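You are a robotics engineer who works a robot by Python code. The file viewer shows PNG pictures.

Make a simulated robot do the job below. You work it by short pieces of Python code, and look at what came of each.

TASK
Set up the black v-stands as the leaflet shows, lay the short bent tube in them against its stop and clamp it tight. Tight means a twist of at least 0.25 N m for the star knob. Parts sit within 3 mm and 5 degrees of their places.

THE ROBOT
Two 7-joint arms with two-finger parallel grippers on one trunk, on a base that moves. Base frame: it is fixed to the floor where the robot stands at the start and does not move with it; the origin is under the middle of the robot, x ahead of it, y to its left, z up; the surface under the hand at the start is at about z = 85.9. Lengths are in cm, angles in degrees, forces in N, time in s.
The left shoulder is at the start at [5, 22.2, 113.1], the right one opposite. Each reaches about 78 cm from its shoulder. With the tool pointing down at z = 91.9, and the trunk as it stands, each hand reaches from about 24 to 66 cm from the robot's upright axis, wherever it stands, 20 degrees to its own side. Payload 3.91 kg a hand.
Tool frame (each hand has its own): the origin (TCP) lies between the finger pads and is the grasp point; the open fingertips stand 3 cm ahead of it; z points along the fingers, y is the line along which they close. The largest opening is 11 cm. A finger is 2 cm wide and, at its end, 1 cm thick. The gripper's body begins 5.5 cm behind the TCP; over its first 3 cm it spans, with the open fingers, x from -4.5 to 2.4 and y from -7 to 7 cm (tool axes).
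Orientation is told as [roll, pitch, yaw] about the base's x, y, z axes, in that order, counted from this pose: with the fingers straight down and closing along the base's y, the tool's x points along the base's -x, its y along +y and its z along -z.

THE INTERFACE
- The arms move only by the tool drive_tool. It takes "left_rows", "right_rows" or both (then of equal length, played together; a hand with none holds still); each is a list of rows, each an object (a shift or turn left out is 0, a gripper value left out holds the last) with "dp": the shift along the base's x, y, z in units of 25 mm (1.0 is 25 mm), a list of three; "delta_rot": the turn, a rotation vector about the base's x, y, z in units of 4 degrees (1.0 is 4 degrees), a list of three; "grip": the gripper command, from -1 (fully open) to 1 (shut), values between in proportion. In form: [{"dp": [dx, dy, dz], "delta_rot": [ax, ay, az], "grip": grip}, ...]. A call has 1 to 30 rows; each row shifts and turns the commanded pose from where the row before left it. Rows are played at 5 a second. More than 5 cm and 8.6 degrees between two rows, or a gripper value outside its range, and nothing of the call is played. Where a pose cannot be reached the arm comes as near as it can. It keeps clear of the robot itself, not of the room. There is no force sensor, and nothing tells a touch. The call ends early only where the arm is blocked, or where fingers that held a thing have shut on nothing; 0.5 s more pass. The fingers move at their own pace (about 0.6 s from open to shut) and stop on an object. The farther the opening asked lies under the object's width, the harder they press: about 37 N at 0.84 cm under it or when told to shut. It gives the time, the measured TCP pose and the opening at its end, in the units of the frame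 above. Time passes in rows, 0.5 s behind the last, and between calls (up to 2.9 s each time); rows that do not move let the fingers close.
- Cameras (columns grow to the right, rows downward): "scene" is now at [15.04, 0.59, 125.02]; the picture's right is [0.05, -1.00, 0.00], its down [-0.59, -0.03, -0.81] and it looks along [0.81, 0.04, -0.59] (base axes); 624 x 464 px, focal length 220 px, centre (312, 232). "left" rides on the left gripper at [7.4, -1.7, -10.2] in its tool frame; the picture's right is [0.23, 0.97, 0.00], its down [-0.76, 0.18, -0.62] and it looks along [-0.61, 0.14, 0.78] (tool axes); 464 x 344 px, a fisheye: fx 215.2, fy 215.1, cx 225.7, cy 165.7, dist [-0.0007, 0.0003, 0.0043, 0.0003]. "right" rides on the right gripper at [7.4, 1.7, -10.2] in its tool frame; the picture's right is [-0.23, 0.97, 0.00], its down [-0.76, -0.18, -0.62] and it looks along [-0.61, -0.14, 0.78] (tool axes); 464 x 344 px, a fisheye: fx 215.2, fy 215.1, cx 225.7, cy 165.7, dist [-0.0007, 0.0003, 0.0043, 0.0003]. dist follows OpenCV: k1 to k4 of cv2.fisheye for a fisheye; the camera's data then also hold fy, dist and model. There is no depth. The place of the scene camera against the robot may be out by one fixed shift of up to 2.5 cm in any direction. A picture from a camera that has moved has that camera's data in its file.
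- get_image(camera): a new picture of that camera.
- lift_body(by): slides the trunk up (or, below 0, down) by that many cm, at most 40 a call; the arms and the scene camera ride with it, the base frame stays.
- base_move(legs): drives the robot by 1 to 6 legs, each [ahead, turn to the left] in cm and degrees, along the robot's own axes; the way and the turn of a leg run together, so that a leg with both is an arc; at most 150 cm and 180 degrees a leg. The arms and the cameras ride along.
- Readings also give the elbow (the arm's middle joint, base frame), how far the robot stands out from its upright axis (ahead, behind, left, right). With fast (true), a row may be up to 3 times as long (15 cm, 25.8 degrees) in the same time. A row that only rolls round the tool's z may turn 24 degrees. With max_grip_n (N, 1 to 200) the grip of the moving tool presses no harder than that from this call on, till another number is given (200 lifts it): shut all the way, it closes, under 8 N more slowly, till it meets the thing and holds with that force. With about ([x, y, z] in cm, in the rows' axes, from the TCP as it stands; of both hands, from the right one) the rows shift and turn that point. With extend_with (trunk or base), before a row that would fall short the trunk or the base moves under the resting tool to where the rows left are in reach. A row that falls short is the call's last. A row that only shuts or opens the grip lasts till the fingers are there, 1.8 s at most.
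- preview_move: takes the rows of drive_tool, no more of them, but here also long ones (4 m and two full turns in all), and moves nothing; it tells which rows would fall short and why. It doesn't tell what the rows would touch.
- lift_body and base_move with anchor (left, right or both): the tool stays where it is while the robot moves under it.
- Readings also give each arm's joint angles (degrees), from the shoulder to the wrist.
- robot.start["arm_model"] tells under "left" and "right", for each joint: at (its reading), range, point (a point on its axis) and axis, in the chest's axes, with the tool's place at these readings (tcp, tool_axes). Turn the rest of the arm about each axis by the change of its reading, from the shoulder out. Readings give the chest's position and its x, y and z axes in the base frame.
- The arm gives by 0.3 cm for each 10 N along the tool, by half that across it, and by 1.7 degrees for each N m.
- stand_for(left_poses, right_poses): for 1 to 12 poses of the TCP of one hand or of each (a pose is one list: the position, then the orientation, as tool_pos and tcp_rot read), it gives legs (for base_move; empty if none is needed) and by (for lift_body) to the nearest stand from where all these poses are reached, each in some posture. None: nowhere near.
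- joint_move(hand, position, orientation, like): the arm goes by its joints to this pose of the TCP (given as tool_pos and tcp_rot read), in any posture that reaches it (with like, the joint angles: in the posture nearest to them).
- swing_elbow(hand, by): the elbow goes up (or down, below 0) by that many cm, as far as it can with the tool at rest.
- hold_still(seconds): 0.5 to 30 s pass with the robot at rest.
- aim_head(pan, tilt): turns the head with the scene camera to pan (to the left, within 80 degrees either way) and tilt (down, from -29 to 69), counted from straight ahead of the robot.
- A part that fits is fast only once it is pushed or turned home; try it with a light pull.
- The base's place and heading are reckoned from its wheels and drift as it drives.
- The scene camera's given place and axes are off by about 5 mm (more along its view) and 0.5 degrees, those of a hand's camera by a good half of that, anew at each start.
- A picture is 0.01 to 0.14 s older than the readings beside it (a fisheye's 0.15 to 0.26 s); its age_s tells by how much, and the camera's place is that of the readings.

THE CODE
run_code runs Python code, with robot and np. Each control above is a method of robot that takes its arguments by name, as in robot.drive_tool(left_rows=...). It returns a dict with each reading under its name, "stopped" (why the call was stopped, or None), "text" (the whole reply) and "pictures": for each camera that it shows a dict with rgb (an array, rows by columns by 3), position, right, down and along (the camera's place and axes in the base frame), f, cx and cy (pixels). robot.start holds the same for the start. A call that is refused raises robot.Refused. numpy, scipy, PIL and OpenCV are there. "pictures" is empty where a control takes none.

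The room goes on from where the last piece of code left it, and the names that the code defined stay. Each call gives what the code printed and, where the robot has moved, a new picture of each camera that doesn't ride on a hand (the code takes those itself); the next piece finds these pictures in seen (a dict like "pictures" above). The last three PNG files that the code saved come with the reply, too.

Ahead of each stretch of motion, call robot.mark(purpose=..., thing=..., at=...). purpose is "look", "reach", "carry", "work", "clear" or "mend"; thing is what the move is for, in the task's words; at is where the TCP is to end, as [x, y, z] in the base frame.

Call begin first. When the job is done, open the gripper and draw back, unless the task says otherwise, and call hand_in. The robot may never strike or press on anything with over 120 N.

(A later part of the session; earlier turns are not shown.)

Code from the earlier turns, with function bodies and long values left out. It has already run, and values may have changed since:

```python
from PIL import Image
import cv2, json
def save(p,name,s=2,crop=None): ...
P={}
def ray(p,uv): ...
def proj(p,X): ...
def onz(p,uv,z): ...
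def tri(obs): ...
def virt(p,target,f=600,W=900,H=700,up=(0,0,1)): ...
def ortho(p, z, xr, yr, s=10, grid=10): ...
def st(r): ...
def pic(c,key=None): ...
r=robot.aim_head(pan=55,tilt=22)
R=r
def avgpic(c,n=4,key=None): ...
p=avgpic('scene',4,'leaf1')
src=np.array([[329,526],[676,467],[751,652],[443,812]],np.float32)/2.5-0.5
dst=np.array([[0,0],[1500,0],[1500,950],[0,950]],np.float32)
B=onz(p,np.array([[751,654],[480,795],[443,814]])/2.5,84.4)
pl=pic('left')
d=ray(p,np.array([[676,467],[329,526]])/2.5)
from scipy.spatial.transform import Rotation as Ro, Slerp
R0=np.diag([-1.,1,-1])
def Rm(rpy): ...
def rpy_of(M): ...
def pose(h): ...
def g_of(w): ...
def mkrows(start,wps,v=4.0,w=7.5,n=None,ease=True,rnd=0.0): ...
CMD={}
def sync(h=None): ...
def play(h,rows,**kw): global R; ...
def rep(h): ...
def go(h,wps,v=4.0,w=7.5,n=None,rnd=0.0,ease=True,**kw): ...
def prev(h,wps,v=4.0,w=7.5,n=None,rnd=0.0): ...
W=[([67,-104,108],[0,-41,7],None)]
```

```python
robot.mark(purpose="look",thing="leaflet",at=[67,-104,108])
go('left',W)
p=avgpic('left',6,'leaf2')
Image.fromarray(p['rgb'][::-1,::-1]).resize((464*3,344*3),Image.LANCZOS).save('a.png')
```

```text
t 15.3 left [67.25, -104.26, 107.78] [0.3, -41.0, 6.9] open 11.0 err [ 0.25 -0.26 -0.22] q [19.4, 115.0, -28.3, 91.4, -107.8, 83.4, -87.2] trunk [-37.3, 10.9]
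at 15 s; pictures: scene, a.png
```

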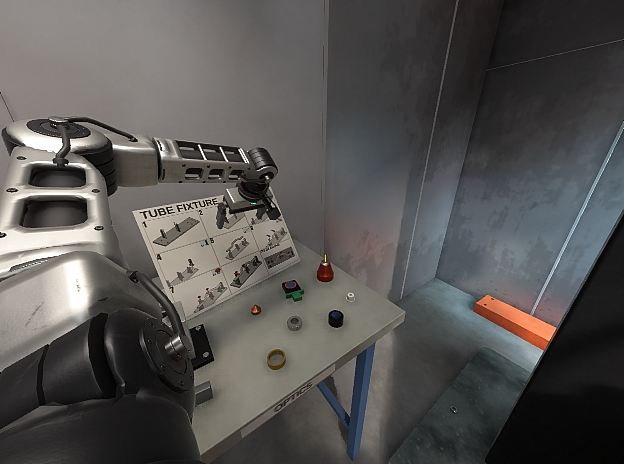

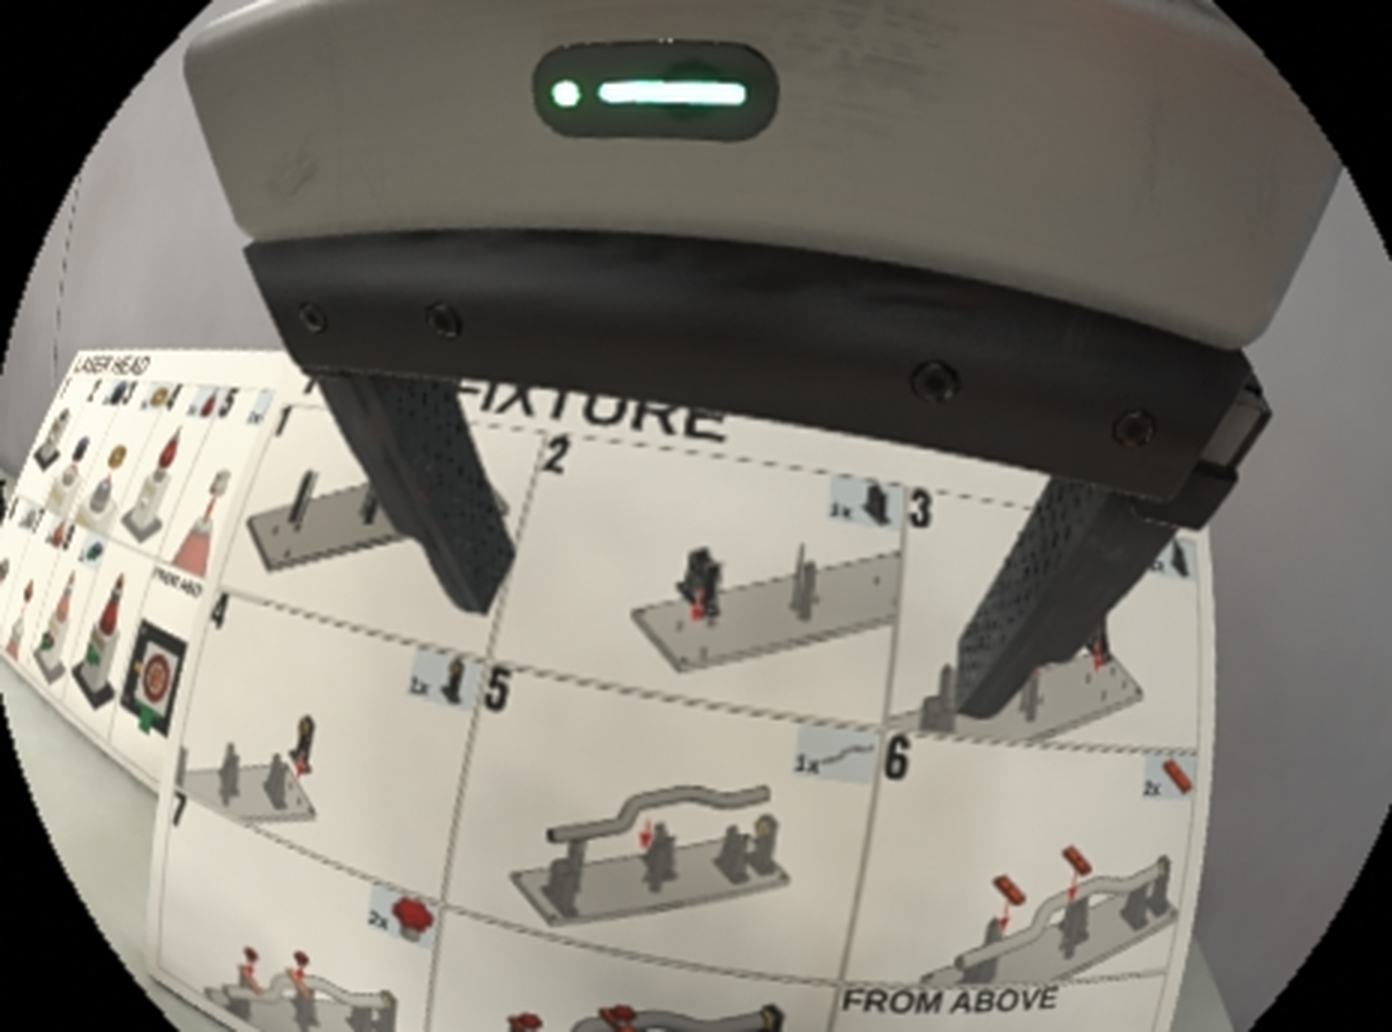

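```python
def fl(u,v,s=3): return [463.5-u/s,343.5-v/s]
def sc(u,v,s=2.5,o=(0,0)): return [u/s-0.5+o[0],v/s-0.5+o[1]]
pts=[]
for a,b in [((484,660),(523,593)),((884,730),(627,565)),((441,905),(553,667)),((839,982),(649,625)),((214,590),(385,632)),((904,483),(598,502))]:
    X,e=tri([(P['leaf2'],fl(*a)),(P['leaf1'],sc(*b))]); print(X,e); pts.append(X)
pts=np.array(pts); c0=pts.mean(0); n0=np.linalg.svd(pts-c0)[2][2]; n0*=np.sign(n0[2]); print(c0,n0)
T=np.array([68.3,-109,96.3]); rr=[0,-32,11]
for l in [[0,6.5,3],[0,-6.5,3],[-1,6.5,3],[-4.5,7,-5.5],[7.4,-1.7,-10.2]]:
    X=T+Rm(rr)@l; print(l,X,(X-c0)@n0)
print(onz(P['leaf1'],[sc(813,695)],84.4))
```

```text
[ 72.19 -95.45 102.2 ] [array([-0.9,  8.5]), array([1.3, 2.8])]
[  73.79 -108.49  102.54] [array([0.4, 7. ]), array([1.1, 1.7])]
[ 67.67 -96.54  94.68] [array([1.2, 6.1]), array([1.8, 1.4])]
[  68.77 -108.92   96.25] [array([3.8, 4.4]), array([1.6, 0.4])]
[ 69.56 -82.22 102.1 ] [array([-1.4,  8.4]), array([2., 4.])]
[  82.63 -108.03  109.26] [array([-2.7,  3.1]), array([-0.6,  1.4])]
[ 72.43 -99.94 101.17] [-0.72 -0.13  0.68]
[0, 6.5, 3] [  68.62 -102.32   93.76] -2.0175230667626853
[0, -6.5, 3] [  71.1  -115.08   93.76] -2.2086570830652885
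[-1, 6.5, 3] [  69.45 -102.15   94.29] -2.275674536505268
[-4.5, 7, -5.5] [  67.85 -101.96  103.35] 5.03908350104198
[7.4, -1.7, -10.2] [  57.16 -112.9   101.03] 12.523338320885646
[[  58.34 -127.02   84.4 ]]
at 15 s; pictures: none, as the robot has not moved
```

```python
def zoom(p,name,box,s,marks=None,flip=False,gain=1.0,gamma=1.0,tick=10,lines=None):
    x0,y0,x1,y1=box
    a=p['rgb'].astype(float)/255; a=np.clip(gain*a,0,1)**gamma; a=(a*255).astype(np.uint8)
    M=np.array([[s,0,-x0*s],[0,s,-y0*s]],float)   # out = (pix - origin)*s
    im=cv2.warpAffine(a,M,(int((x1-x0)*s),int((y1-y0)*s)),flags=cv2.INTER_CUBIC)
    if marks is not None:
        for uv in proj(p,marks):
            cv2.circle(im,(int((uv[0]-x0)*s),int((uv[1]-y0)*s)),2,(0,255,0),-1)
    if lines is not None:
        for L in lines:
            uv=(proj(p,L)-[x0,y0])*s
            cv2.polylines(im,[np.round(uv*16).astype(np.int32)],False,(0,255,0),1,cv2.LINE_AA,4)
    if name: Image.fromarray(im).save(name)
    return im
ps=avgpic('scene',3,'leaf3')
T0,r0=pose('left')
tips=[T0+Rm(r0)@np.array(l) for l in [[0,5.5,3],[0,-5.5,3],[2.4,7,-5.5],[2.4,-7,-5.5]]]
zoom(ps,'a.png',(120,160,320,340),7,tips);
```

```text
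at 15 s; pictures: a.png
```

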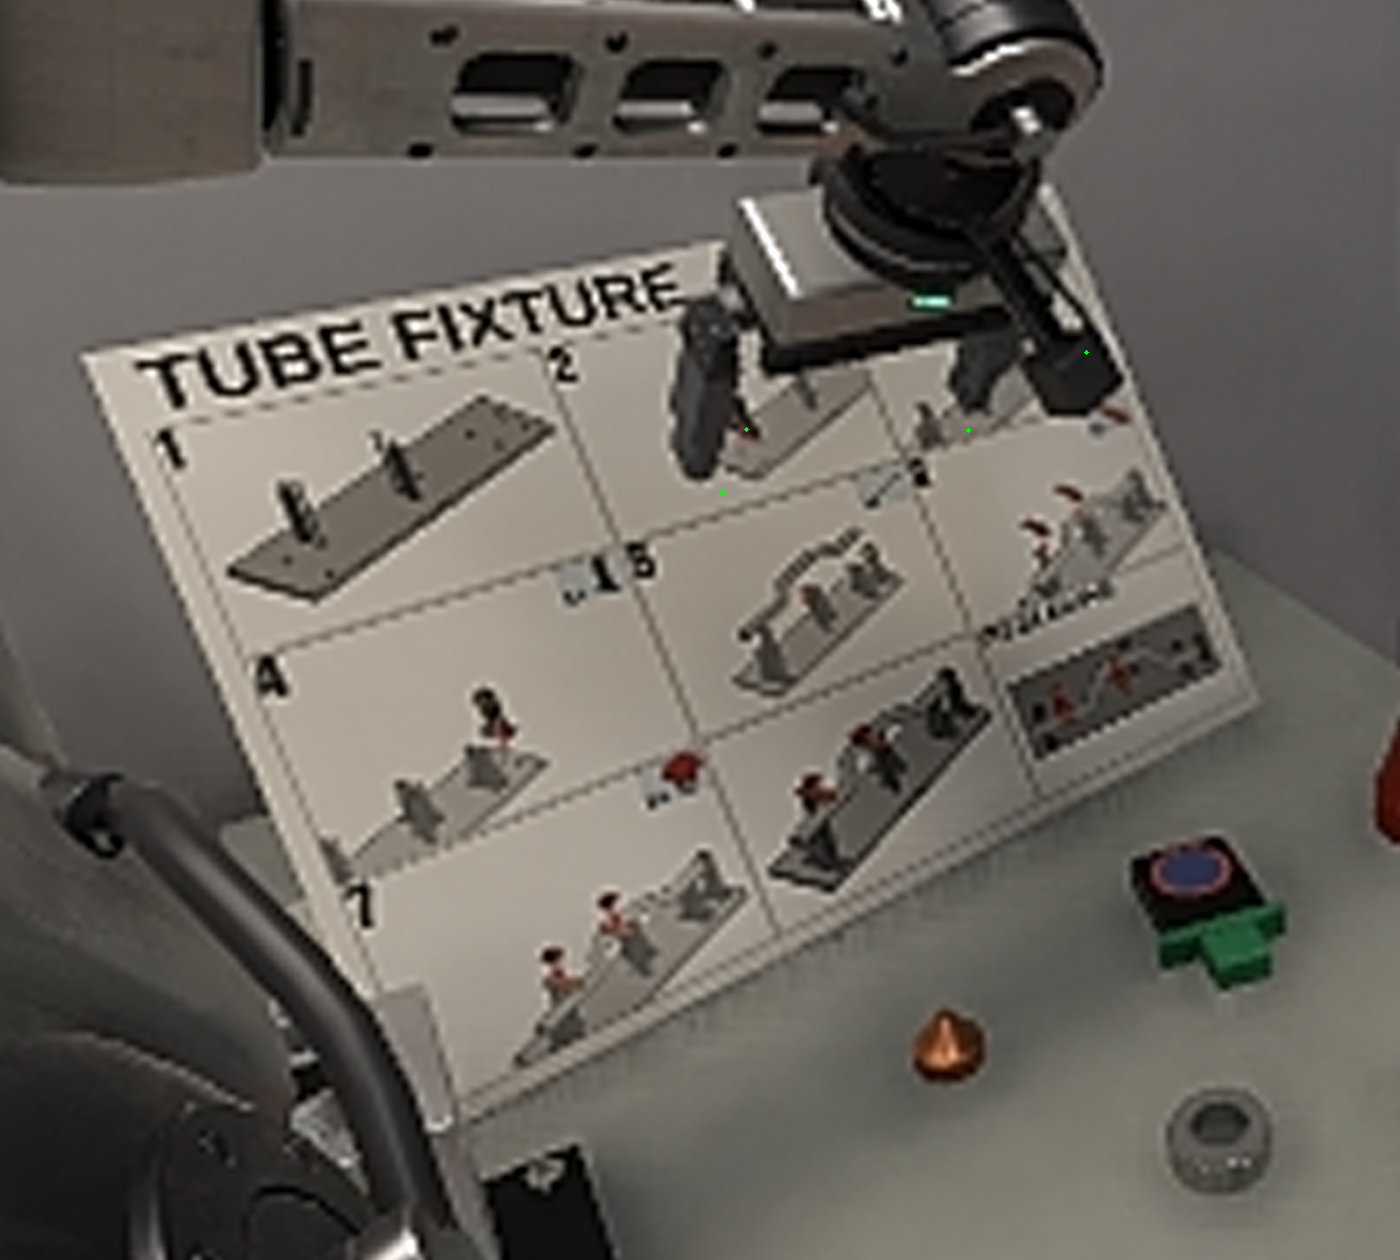

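```python
P['leaf0']=pl
pts=[]
for a,b in [((484,660),(880,252)),((884,730),(834,352)),((441,905),(817,224)),((839,982),(775,305)),((904,483),(878,393))]:
    X,e=tri([(P['leaf2'],fl(*a)),(pl,sc(*b,s=2))]); print(X,e); pts.append(X)
pts=np.array(pts); c0=pts.mean(0); n0=np.linalg.svd(pts-c0)[2][2]; n0*=np.sign(n0[2]); print(c0,n0)
zoom(pl,'a.png',(340,40,464,240),6,pts);
```

```text
[ 74.01 -94.08 100.25] [array([-0.1,  0.3]), array([-0.1, -0.1])]
[  77.25 -109.05  100.61] [array([-1.9,  2.8]), array([-0.6, -1.2])]
[ 68.31 -96.06  93.04] [array([-0. ,  0.5]), array([-0.2, -0. ])]
[  74.69 -110.48   88.96] [array([-1.3, -2.1]), array([ 1. , -0.2])]
[  79.57 -108.05  109.26] [array([-3.2,  1.7]), array([ 0.2, -1.6])]
[  74.77 -103.54   98.42] [-0.89 -0.31  0.32]
at 15 s; pictures: a.png
```

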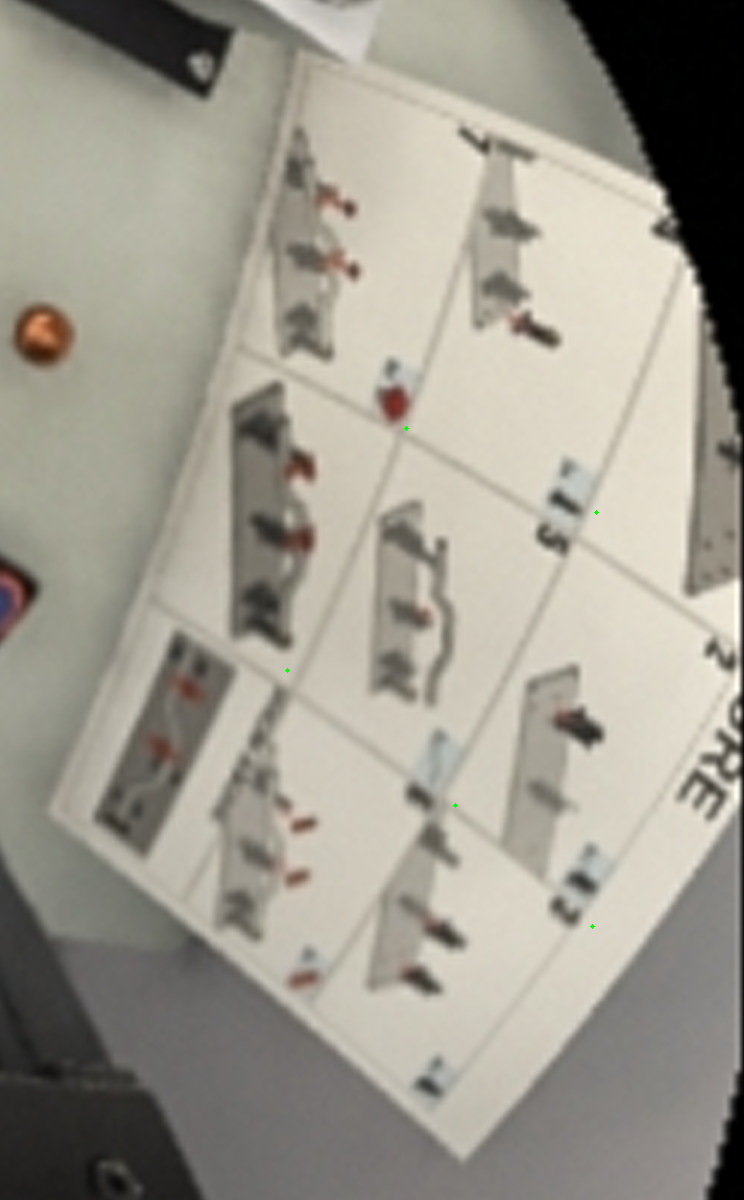

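```python
def zp(u,v,box,s): return [u/s+box[0],v/s+box[1]]
pts=[]
for a,b in [((484,660),(578,541)),((884,730),(442,805)),((441,905),(402,434)),((839,982),(288,689)),((904,483),(579,911))]:
    X,e=tri([(P['leaf2'],fl(*a)),(pl,zp(*b,(340,40),6))]); print(X,e); pts.append(X)
pts=np.array(pts); c0=pts.mean(0); n0=np.linalg.svd(pts-c0)[2][2]; n0*=np.sign(n0[2]); print(c0,n0)
T=np.array([65.5,-110.5,97]); rr=[0,-34,11]
for l in [[0,6.5,3],[0,-6.5,3],[-1,6.5,3],[-4.5,7,-5.5],[7.4,-1.7,-10.2]]:
    X=T+Rm(rr)@l; print(l,X,(X-c0)@n0)
print(onz(pl,[zp(48,812,(340,40),6),zp(298,50,(340,40),6)],84.4))
```

```text
[ 72.09 -95.45 101.3 ] [array([-0.1,  0.2]), array([-0.1, -0.1])]
[  74.73 -108.78  101.4 ] [array([-0.1, -0. ]), array([ 0., -0.])]
[ 67.99 -96.32  93.28] [array([-0. , -0.7]), array([0.2, 0. ])]
[  72.16 -110.04   91.84] [array([-1.1, -1.7]), array([ 0.7, -0.2])]
[  77.63 -107.65  109.08] [array([ 0.7, -0.4]), array([-0.1,  0.3])]
[  72.92 -103.65   99.38] [-0.9  -0.24  0.35]
[0, 6.5, 3] [  65.91 -103.8    94.51] 4.675938815864448
[0, -6.5, 3] [  68.39 -116.56   94.51] 5.535113133989884
[-1, 6.5, 3] [  66.72 -103.64   95.07] 4.0969886941770906
[-4.5, 7, -5.5] [  64.81 -103.5   104.08] 8.945398322841152
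[7.4, -1.7, -10.2] [  54.2  -114.43  101.32] 20.229486782750307
[[  69.39 -125.11   84.4 ]
 [  61.07  -83.57   84.4 ]]
at 15 s; pictures: none, as the robot has not moved
```

```python
robot.mark(purpose="look",thing="leaflet",at=[64.3,-111,96])
sync()
go('left',[([64.3,-111,96],[0,-35,11],None)],v=3.5)
p=avgpic('left',6,'leaf4')
Image.fromarray(p['rgb'][::-1,::-1][130:]).resize((464*4,214*4),Image.LANCZOS).save('a.png')
Image.fromarray(P['leaf2']['rgb'][::-1,::-1][140:320,150:310]).resize((160*7,180*7),Image.LANCZOS).save('b.png')
```

```text
t 16.8 left [64.02, -110.7, 95.95] [-0.2, -35.2, 11.1] open 11.0 err [-0.28  0.3  -0.05] q [-26.5, 105.1, 7.7, 83.0, -109.0, 79.8, -74.1] trunk [-37.3, 10.9]
at 17 s; pictures: scene, a.png, b.png
```

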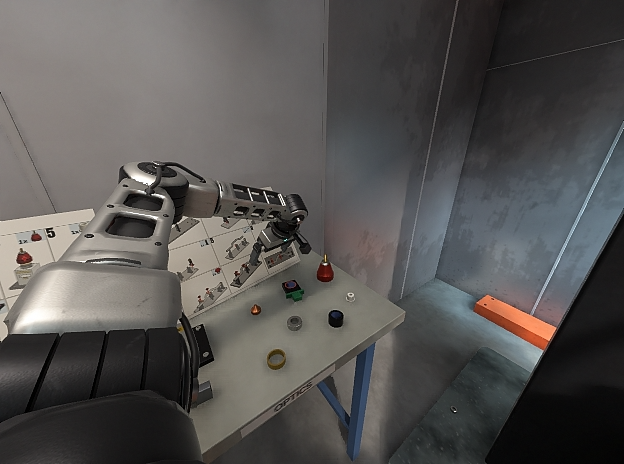

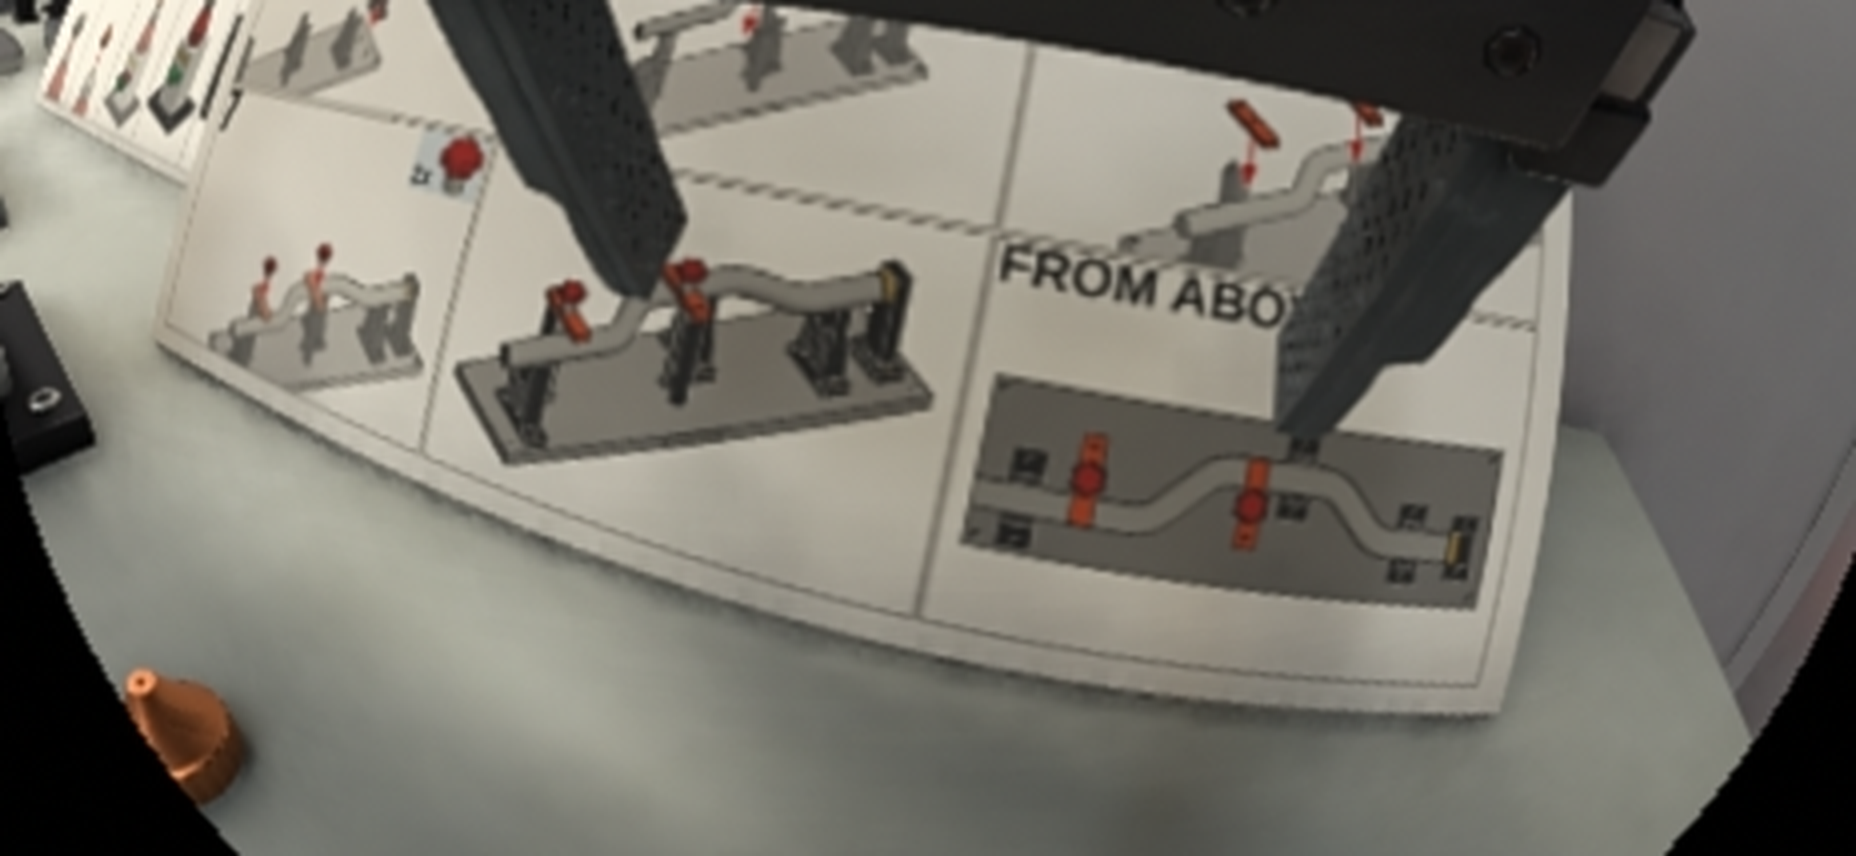

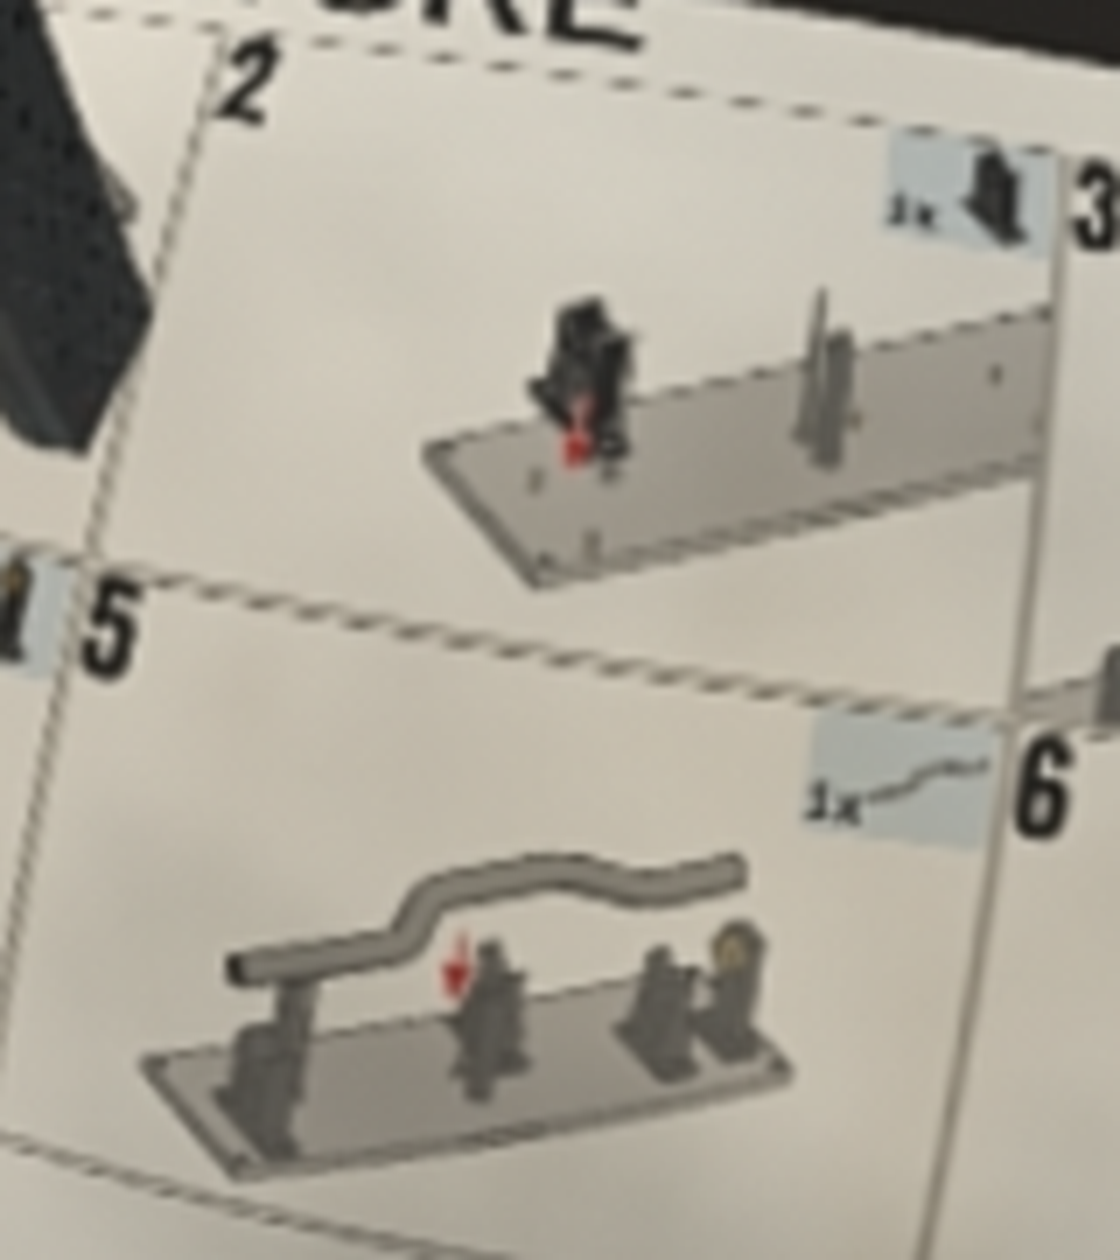

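```python
p=P['leaf4']
def fl4(u,v): return [463.5-u/4,343.5-130-v/4]
cs=[fl4(998,373),fl4(1504,450),fl4(1475,609),fl4(961,544)]
ctr=p['position']+ray(p,[fl4(1240,500)])[0]*20
q=virt(p,ctr,f=2000,W=1500,H=800)
src=proj(q,p['position']+ray(p,cs)*20).astype(np.float32)
dst=np.array([[50,100],[1450,100],[1450,540],[50,540]],np.float32)
Image.fromarray(cv2.warpPerspective(q['rgb'],cv2.getPerspectiveTransform(src,dst),(1500,640),flags=cv2.INTER_CUBIC)).save('a.png')
q=virt(p,p['position']+ray(p,[fl4(700,350)])[0]*20,f=2400,W=1500,H=800); save(q,'b.png',1)
```

```text
at 17 s; pictures: a.png, b.png
```

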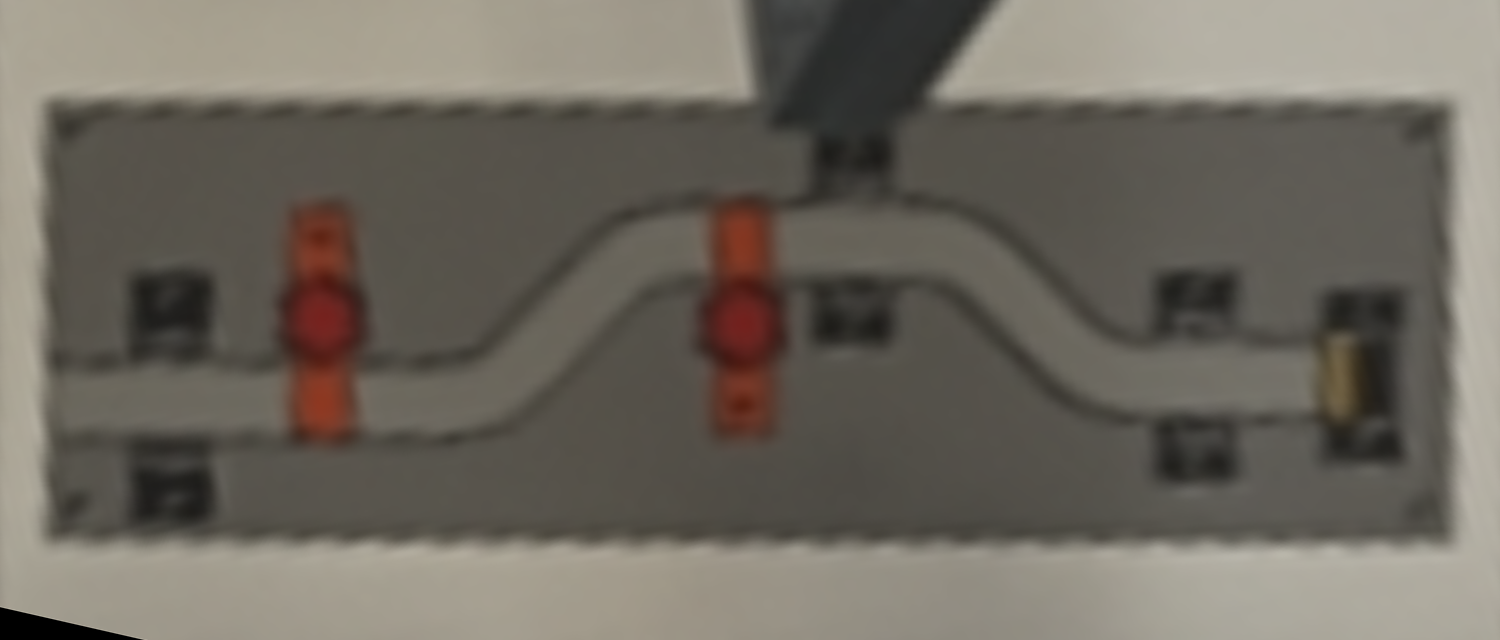

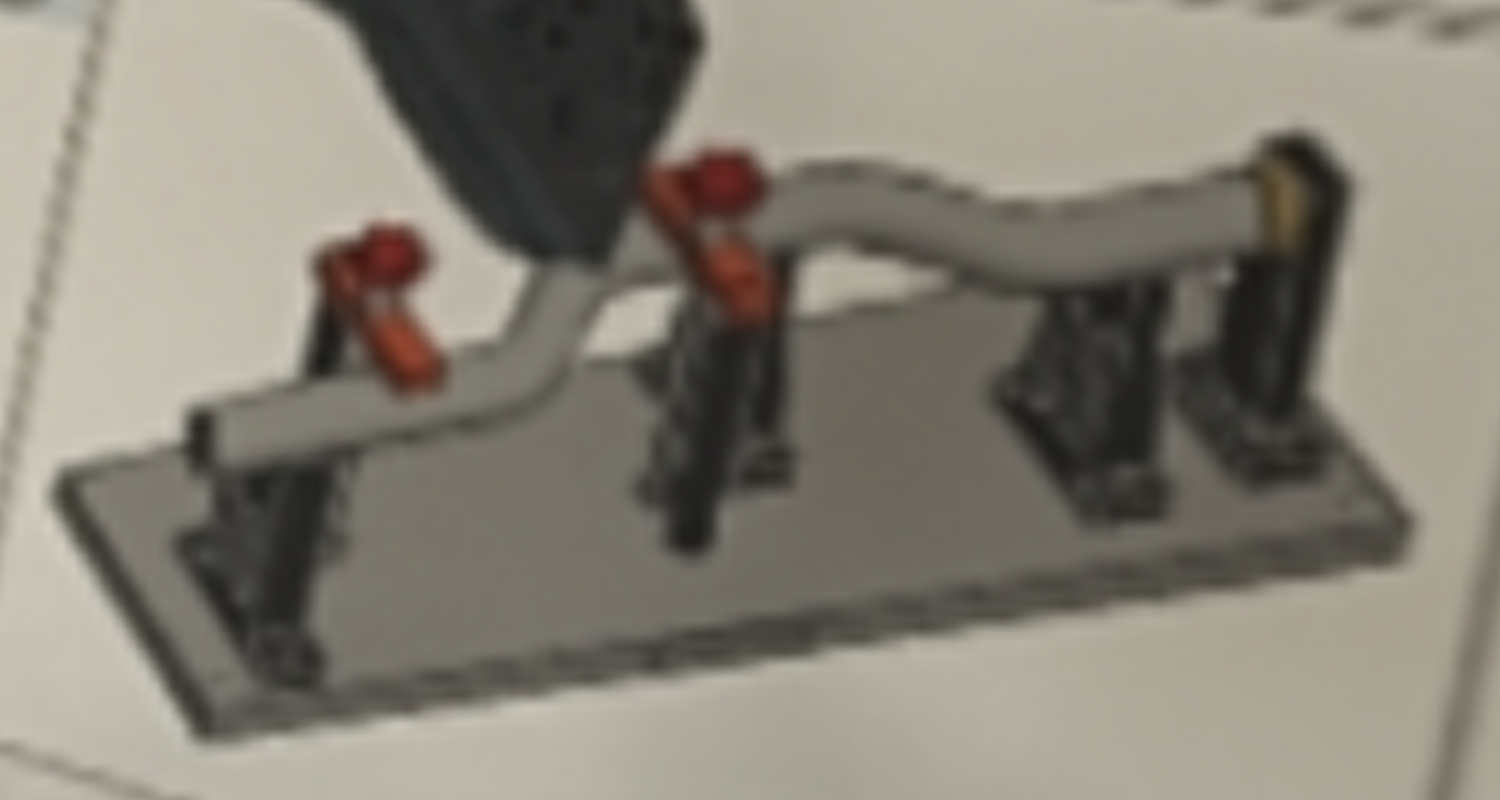

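```python
T0,r0=pose('left')
for k in ['left','leaf0','leaf2','leaf4']:
    print(k,P[k]['position'])
print(Rm(r0).T@(P['leaf4']['position']-T0))
s0=robot.start
for h in ['left','right']:
    M=Rm(s0[h+'_tcp_rot']); print(h,M.T@(P[h]['position']-s0[h+'_tool_pos']),[np.round(M.T@P[h][k],4).tolist() for k in ['right','down','along']])
print(robot.get_image(camera='left').keys())
zoom(P['scene'],'a.png',(10,150,330,350),5,gamma=0.6)
zoom(P['right'],'b.png',(230,20,464,230),6,gamma=0.7)
zoom(P['left'],'c.png',(160,80,380,230),7,gamma=0.7);
```

```text
left [ 17.57  21.68 132.79]
leaf0 [ 20.24 -92.11 132.71]
leaf2 [  55.25 -107.45  110.6 ]
leaf4 [  52.71 -114.5    99.98]
[  7.34  -1.59 -10.11]
left [  7.35  -1.68 -10.07] [[0.2258, 0.9742, 0.0004], [-0.7625, 0.1771, -0.6223], [-0.6063, 0.1402, 0.7828]]
right [  7.23   1.8  -10.25] [[-0.227, 0.9738, 0.0002], [-0.762, -0.1776, -0.6228], [-0.6064, -0.1415, 0.7824]]
dict_keys(['stopped', 'text', 'taken', 'pictures'])
at 17 s; pictures: a.png, b.png, c.png
```

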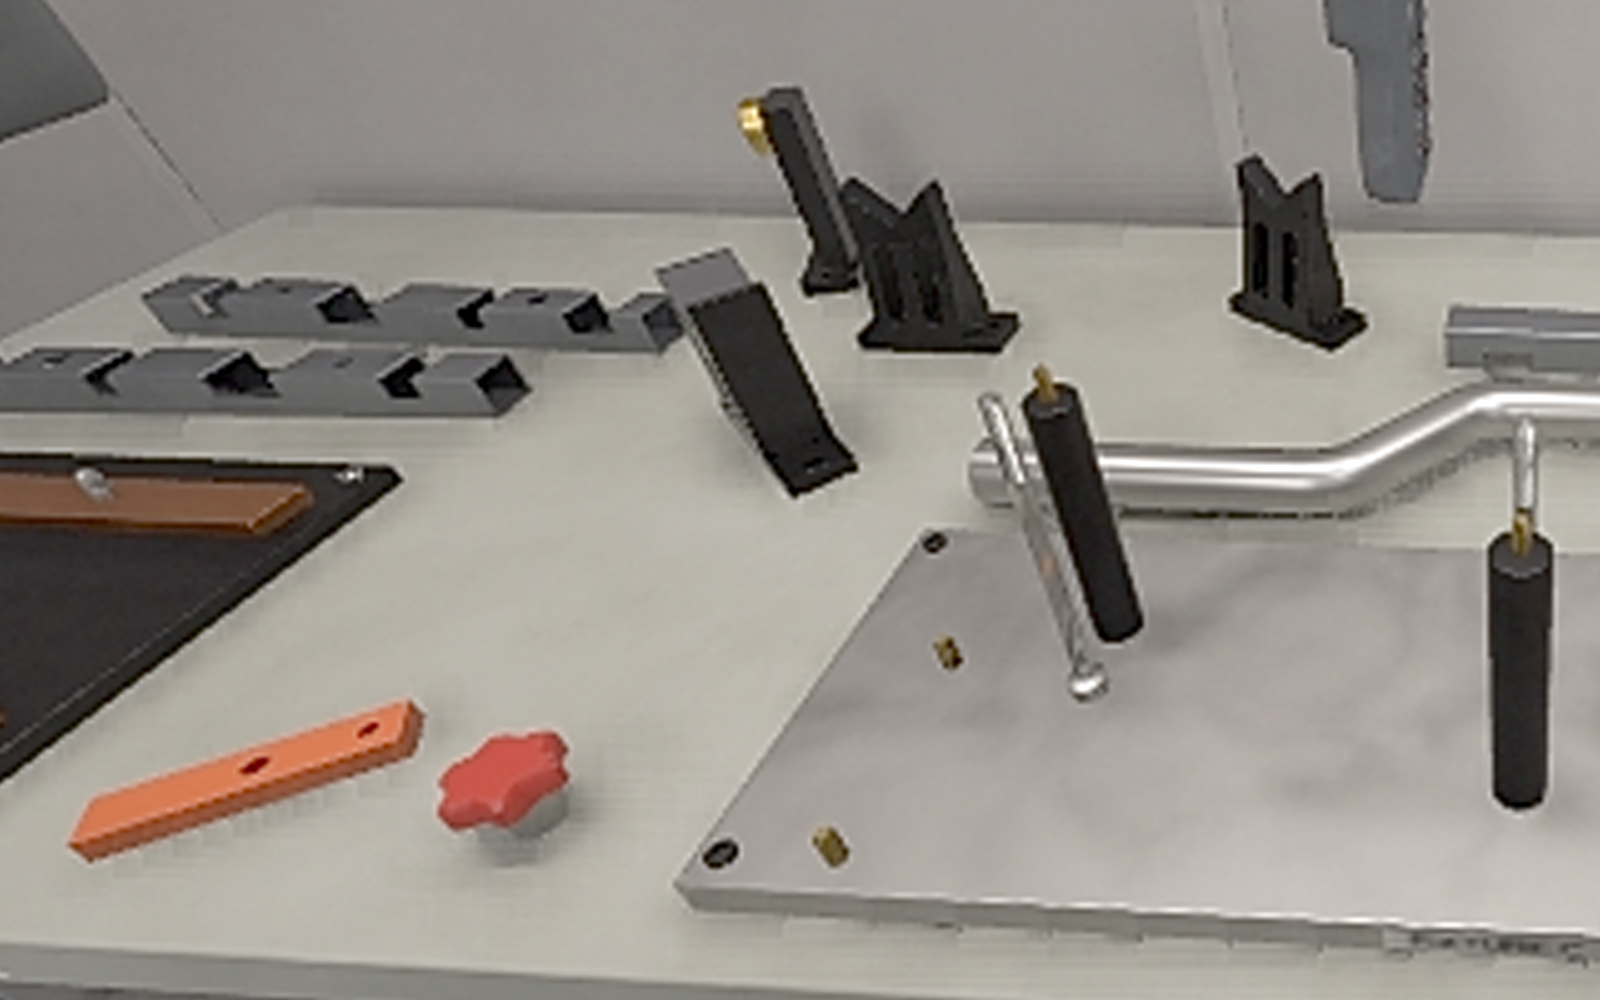

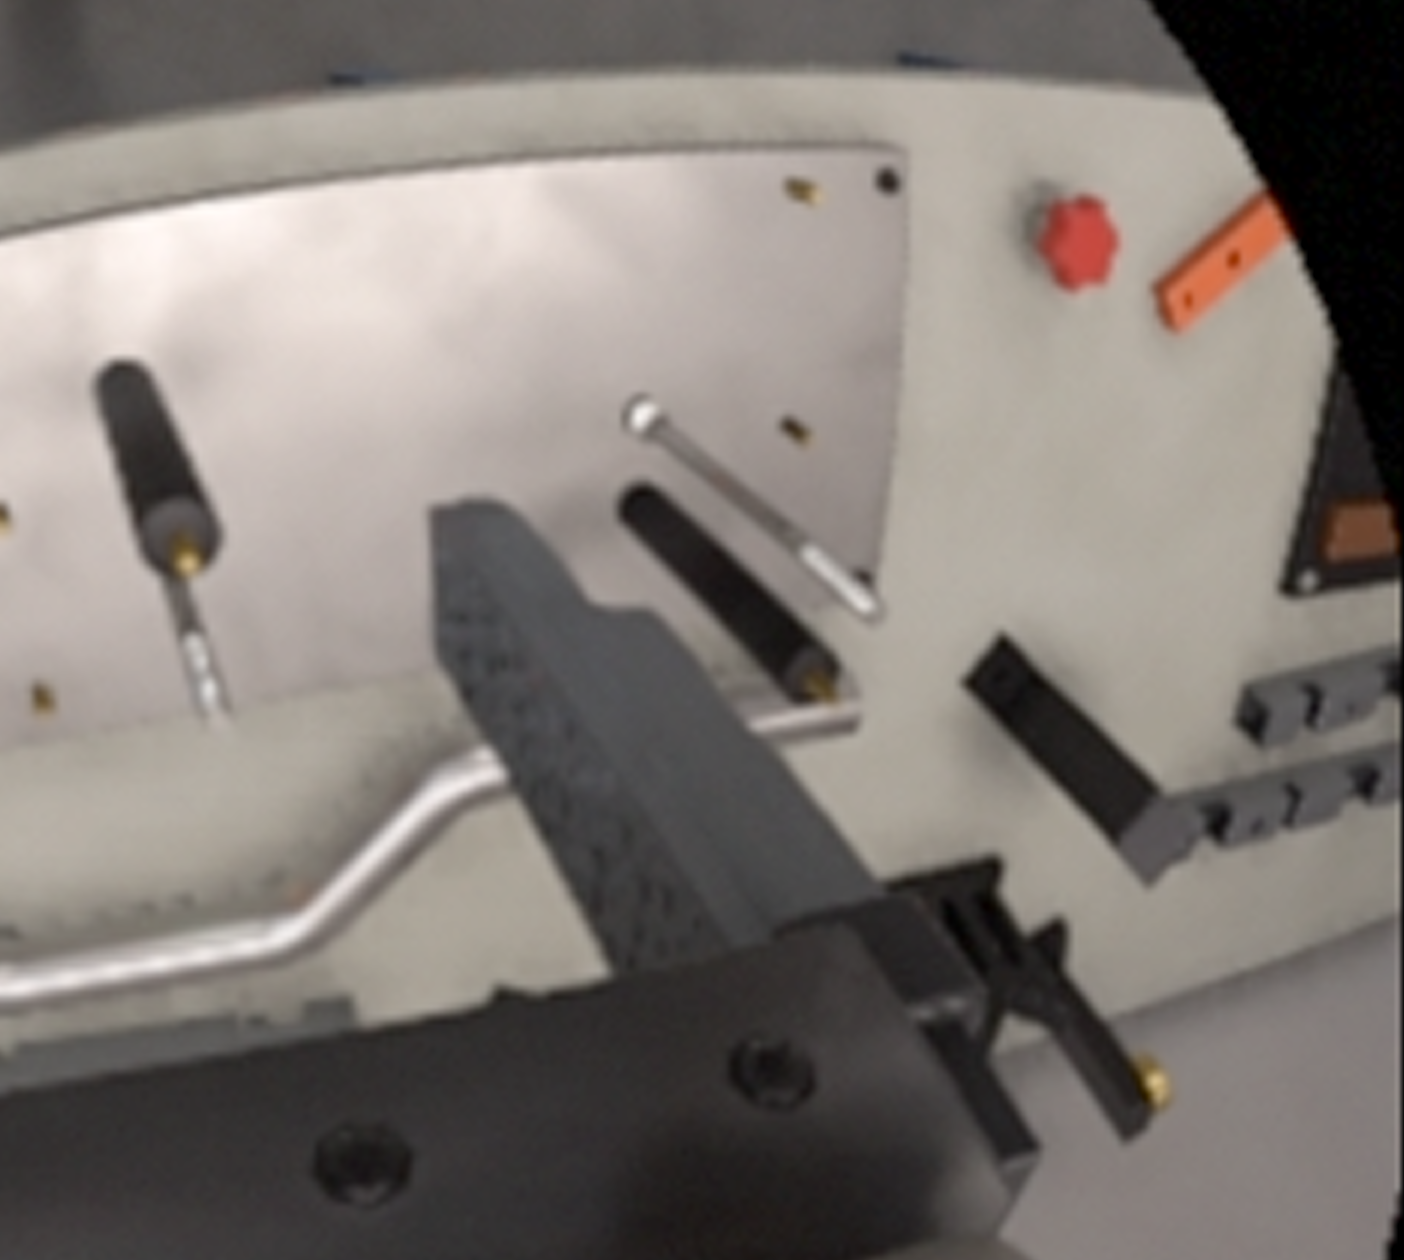

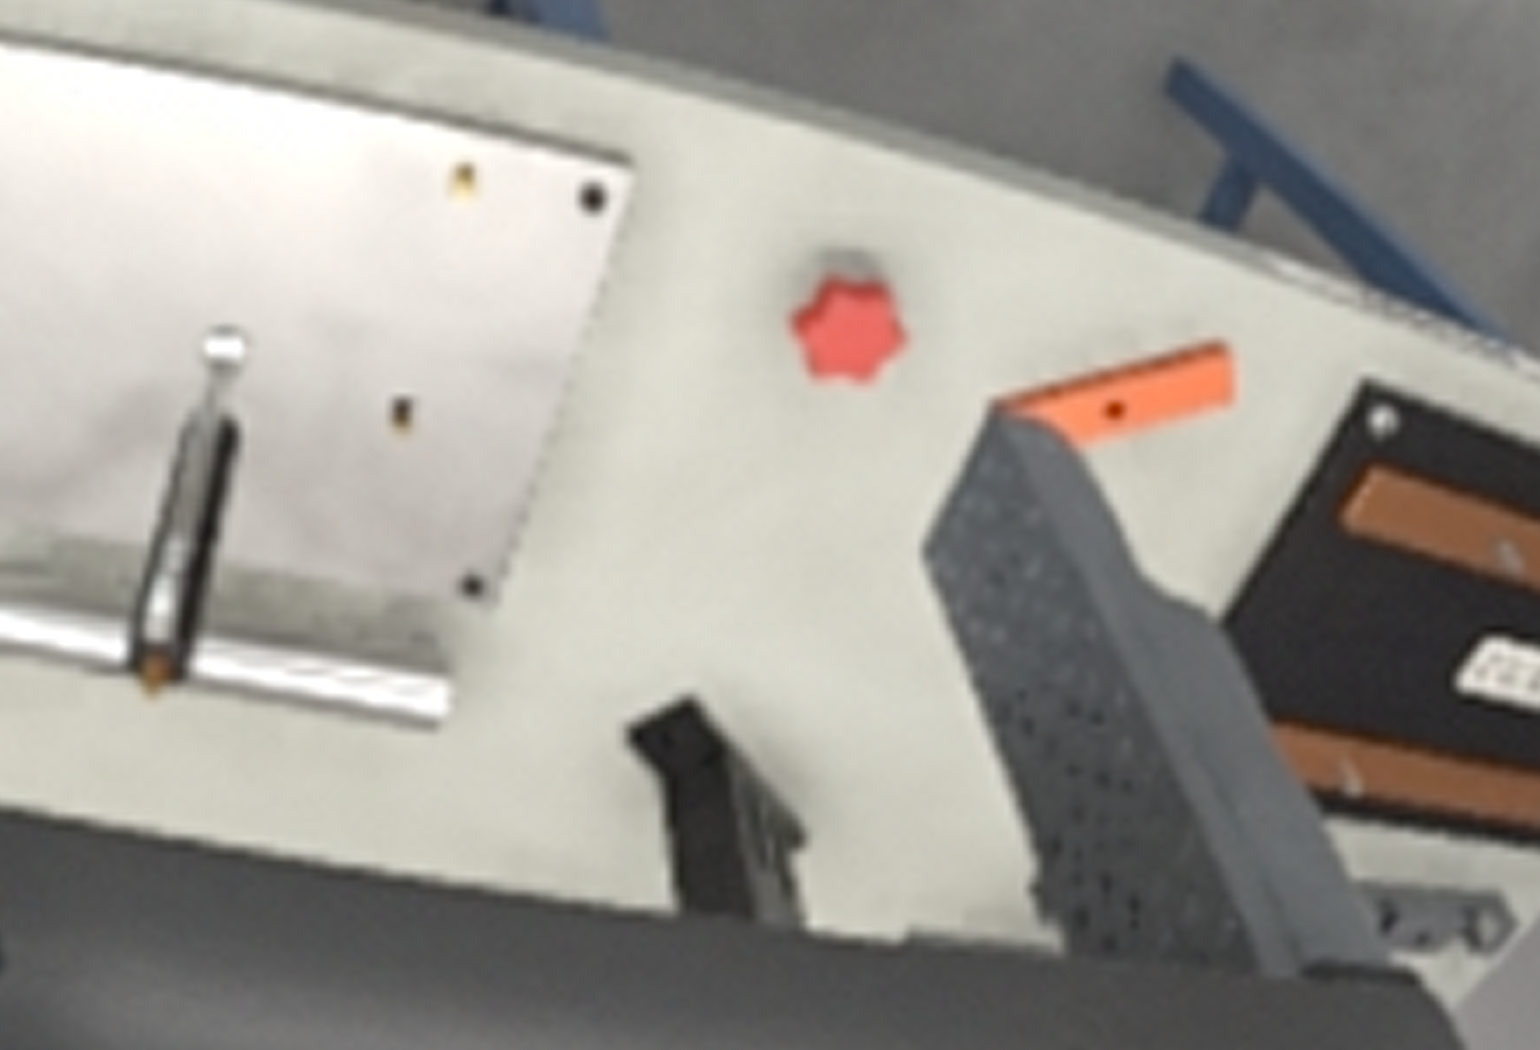

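```python
from scipy.optimize import least_squares
def blob(p,uv,r=5,ch=2,it=3):
    a=p['rgb'][...,ch].astype(float); u,v=uv
    for _ in range(it):
        yy,xx=np.mgrid[int(v)-r-3:int(v)+r+5,int(u)-r-3:int(u)+r+5]
        ok=(yy>=0)&(xx>=0)&(yy<a.shape[0])&(xx<a.shape[1]); yy=yy[ok]; xx=xx[ok]
        d=np.hypot(xx-u,yy-v); val=a[yy,xx]
        bg=np.median(val[(d>r)&(d<r+2)])
        w=np.clip(bg*0.85-val,0,None)*(d<=r)
        if w.sum()==0: return np.array(uv)
        w=np.minimum(w,w.max()*0.7)
        u=(w*xx).sum()/w.sum(); v=(w*yy).sum()/w.sum()
    return np.array([u,v])
O={}
def ob(k,name,uv,b=False,r=5):
    O[(k,name)]=blob(P[k],uv,r) if b else np.array(uv,float)
for n,uv in dict(sFL=(386,802),sBL=(492,647),sBR=(1112,671),sFR=(1215,847),p1n=(441,799),p1f=(500,702),p2n=(848,730),p2f=(845,665),p3n=(1061,806),p3f=(1029,724),p4n=(1160,801),p4f=(1125,736)).items(): ob('scene',n,sc(*uv),True,4 if n[0]=='s' else 5)
for n,uv in dict(sBR=(582,760),sFR=(695,856),p2n=(282,1055),p2f=(258,967),p3n=(570,925),p3f=(519,865),p4n=(647,850),p4f=(605,813)).items(): ob('s_r',n,sc(*uv),True,4 if n[0]=='s' else 7)
for n,uv in dict(sFL=(946,126),sFR=(280,256),p1n=(910,131),p1f=(908,230),p2n=(575,267),p2f=(593,342),p3n=(381,247),p3f=(412,321),p4n=(312,278),p4f=(338,333)).items(): ob('right',n,sc(*uv),True,3 if n[0]=='s' else 5)
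for n,uv in dict(sFL=(613,271),sBL=(570,410),sBR=(107,326),sFR=(84,199),p1n=(567,266),p1f=(544,349),p3n=(143,222),p3f=(151,285),p4n=(98,227),p4f=(106,272)).items(): ob('left',n,sc(*uv),True,3 if n[0]=='s' else 4)
bs,br,bl=(10,150),(230,20),(160,80)
for n,a,b,c in [('stud1t',(989,398),(874,611),(157,632)),('heel1t',(1041,369),(828,694),(152,690)),('stud2t',(1525,421),(221,718),None),('heel2t',(1522,516),(188,562),None),
   ('post2t',(1521,553),(180,535),None),('post1t',(1049,399),(816,677),None),('stud1b',(1087,682),(643,416),(224,346)),
   ('k1',(502,772),(1082,245),(849,335)),('st1h',(255,767),(1233,259),(1114,410)),('st1e',(368,729),(1189,300),None),
   ('Ac1',(794,497),(1003,634),(691,695)),('Ac2',(858,467),(963,682),(627,734)),('Bc1',(862,348),(997,857),None),('brass',(749,122),(1158,1078),None),('Btip',(935,180),(1036,1152),None)][:-1]:
    ob('scene',n,zp(*a,bs,5)); ob('right',n,zp(*b,br,6))
    if c: ob('left',n,zp(*c,bl,7))
ob('left','heel2t',sc(239,331)); ob('scene','k2',sc(1432,790)); ob('right','k2',sc(175,350)); ob('s_r','k2',sc(787,715))
CAL={'scene':np.zeros(9),'left':np.zeros(6),'right':np.zeros(6)}
def cor(p,cam,c=None,hd=0):
    c=CAL[cam] if c is None else c
    A=np.stack([p['right'],p['down'],p['along']],1)
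    U,_,Vt=np.linalg.svd(A); A=U@Vt
    q=dict(p); q['position']=p['position']+A@c[:3]
    if cam=='scene': q['position']=q['position']+Ro.from_euler('z',hd,degrees=True).apply(c[6:9])
    A=A@Ro.from_rotvec(c[3:6],degrees=True).as_matrix()
    q['right'],q['down'],q['along']=A[:,0],A[:,1],A[:,2]
    if cam=='scene': q['cx']=p['cx']-0.5; q['cy']=p['cy']-0.5
    return q
camof={'scene':'scene','s_r':'scene','left':'left','right':'right'}
names=sorted({n for k,n in O})
X0=np.array([tri([(P[k],uv) for (k,m),uv in O.items() if m==n])[0] for n in names])
def res(x):
    c={'scene':x[:9],'left':x[9:15],'right':x[15:21]}; X=dict(zip(names,x[21:].reshape(-1,3)))
    Q={k:cor(P[k],camof[k],c[camof[k]]) for k in camof}
    r=[(proj(Q[k],X[n])[0]-uv)/0.4 for (k,n),uv in O.items()]
    r.append(x[:21]/np.array([.4,.4,.6,.4,.4,.4,1.2,1.2,1.2]+[.2,.2,.3,.25,.25,.25]*2))
    zs=np.array([X[n][2] for n in ['sFL','sBL','sBR','sFR']]); r.append((zs-zs.mean())/0.02); r.append([(zs.mean()-85.9)/0.1])
    zs=np.array([X[n][2] for n in names if n[0]=='p' and n[1] in '1234']); r.append((zs-zs.mean())/0.03)
    return np.concatenate(r)
s=least_squares(res,np.concatenate([np.zeros(21),X0.ravel()]),loss='soft_l1')
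print(s.cost,len(s.fun),s.x[:9],s.x[9:15],s.x[15:21])
L0=dict(zip(names,s.x[21:].reshape(-1,3)))
for n in names: print(n,L0[n])
CAL={'scene':s.x[:9].copy(),'left':s.x[9:15].copy(),'right':s.x[15:21].copy()}
for i,(k,n) in enumerate(O):
    if np.abs(s.fun[2*i:2*i+2]).max()>1.5: print(k,n,s.fun[2*i:2*i+2]*0.4)
```

```text
20.181888861182287 192 [ 0.53 -0.1   0.63 -0.23 -0.04 -0.02 -1.51  0.   -0.7 ] [ 0.23 -0.01  0.09 -0.02  0.28 -0.04] [-0.19  0.02  0.31  0.01 -0.07  0.11]
Ac1 [58.2  42.19 83.95]
Ac2 [60.72 39.96 84.11]
Bc1 [73.22 46.47 83.81]
brass [80.61 53.57 96.43]
heel1t [ 48.09  19.92 100.11]
heel2t [ 40.68   1.11 100.04]
k1 [38.32 41.04 86.86]
k2 [ 40.47 -47.11  87.19]
p1f [45.55 26.58 86.45]
p1n [36.13 26.61 86.45]
p2f [51.76 -4.12 86.45]
p2n [44.17 -4.09 86.45]
p3f [ 45.6  -19.42  86.45]
p3n [ 38.   -19.37  86.45]
p4f [ 44.76 -26.94  86.45]
p4n [ 38.81 -26.92  86.45]
post1t [48.33 20.16 98.61]
post2t [40.59  1.11 98.63]
sBL [52.97 31.   85.93]
sBR [ 52.85 -29.5   85.93]
sFL [35.98 31.03 85.93]
sFR [ 35.85 -29.44  85.93]
st1e [41.24 50.45 85.11]
st1h [39.31 53.71 84.91]
stud1b [44.32 19.86 86.37]
stud1t [ 44.46  19.96 101.48]
stud2t [ 44.57   1.2  101.1 ]
left stud1t [ 0.16 -0.93]
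right heel1t [0.79 0.54]
scene heel2t [-0.23  0.61]
left heel2t [-0.36  0.93]
at 17 s; pictures: none, as the robot has not moved
```

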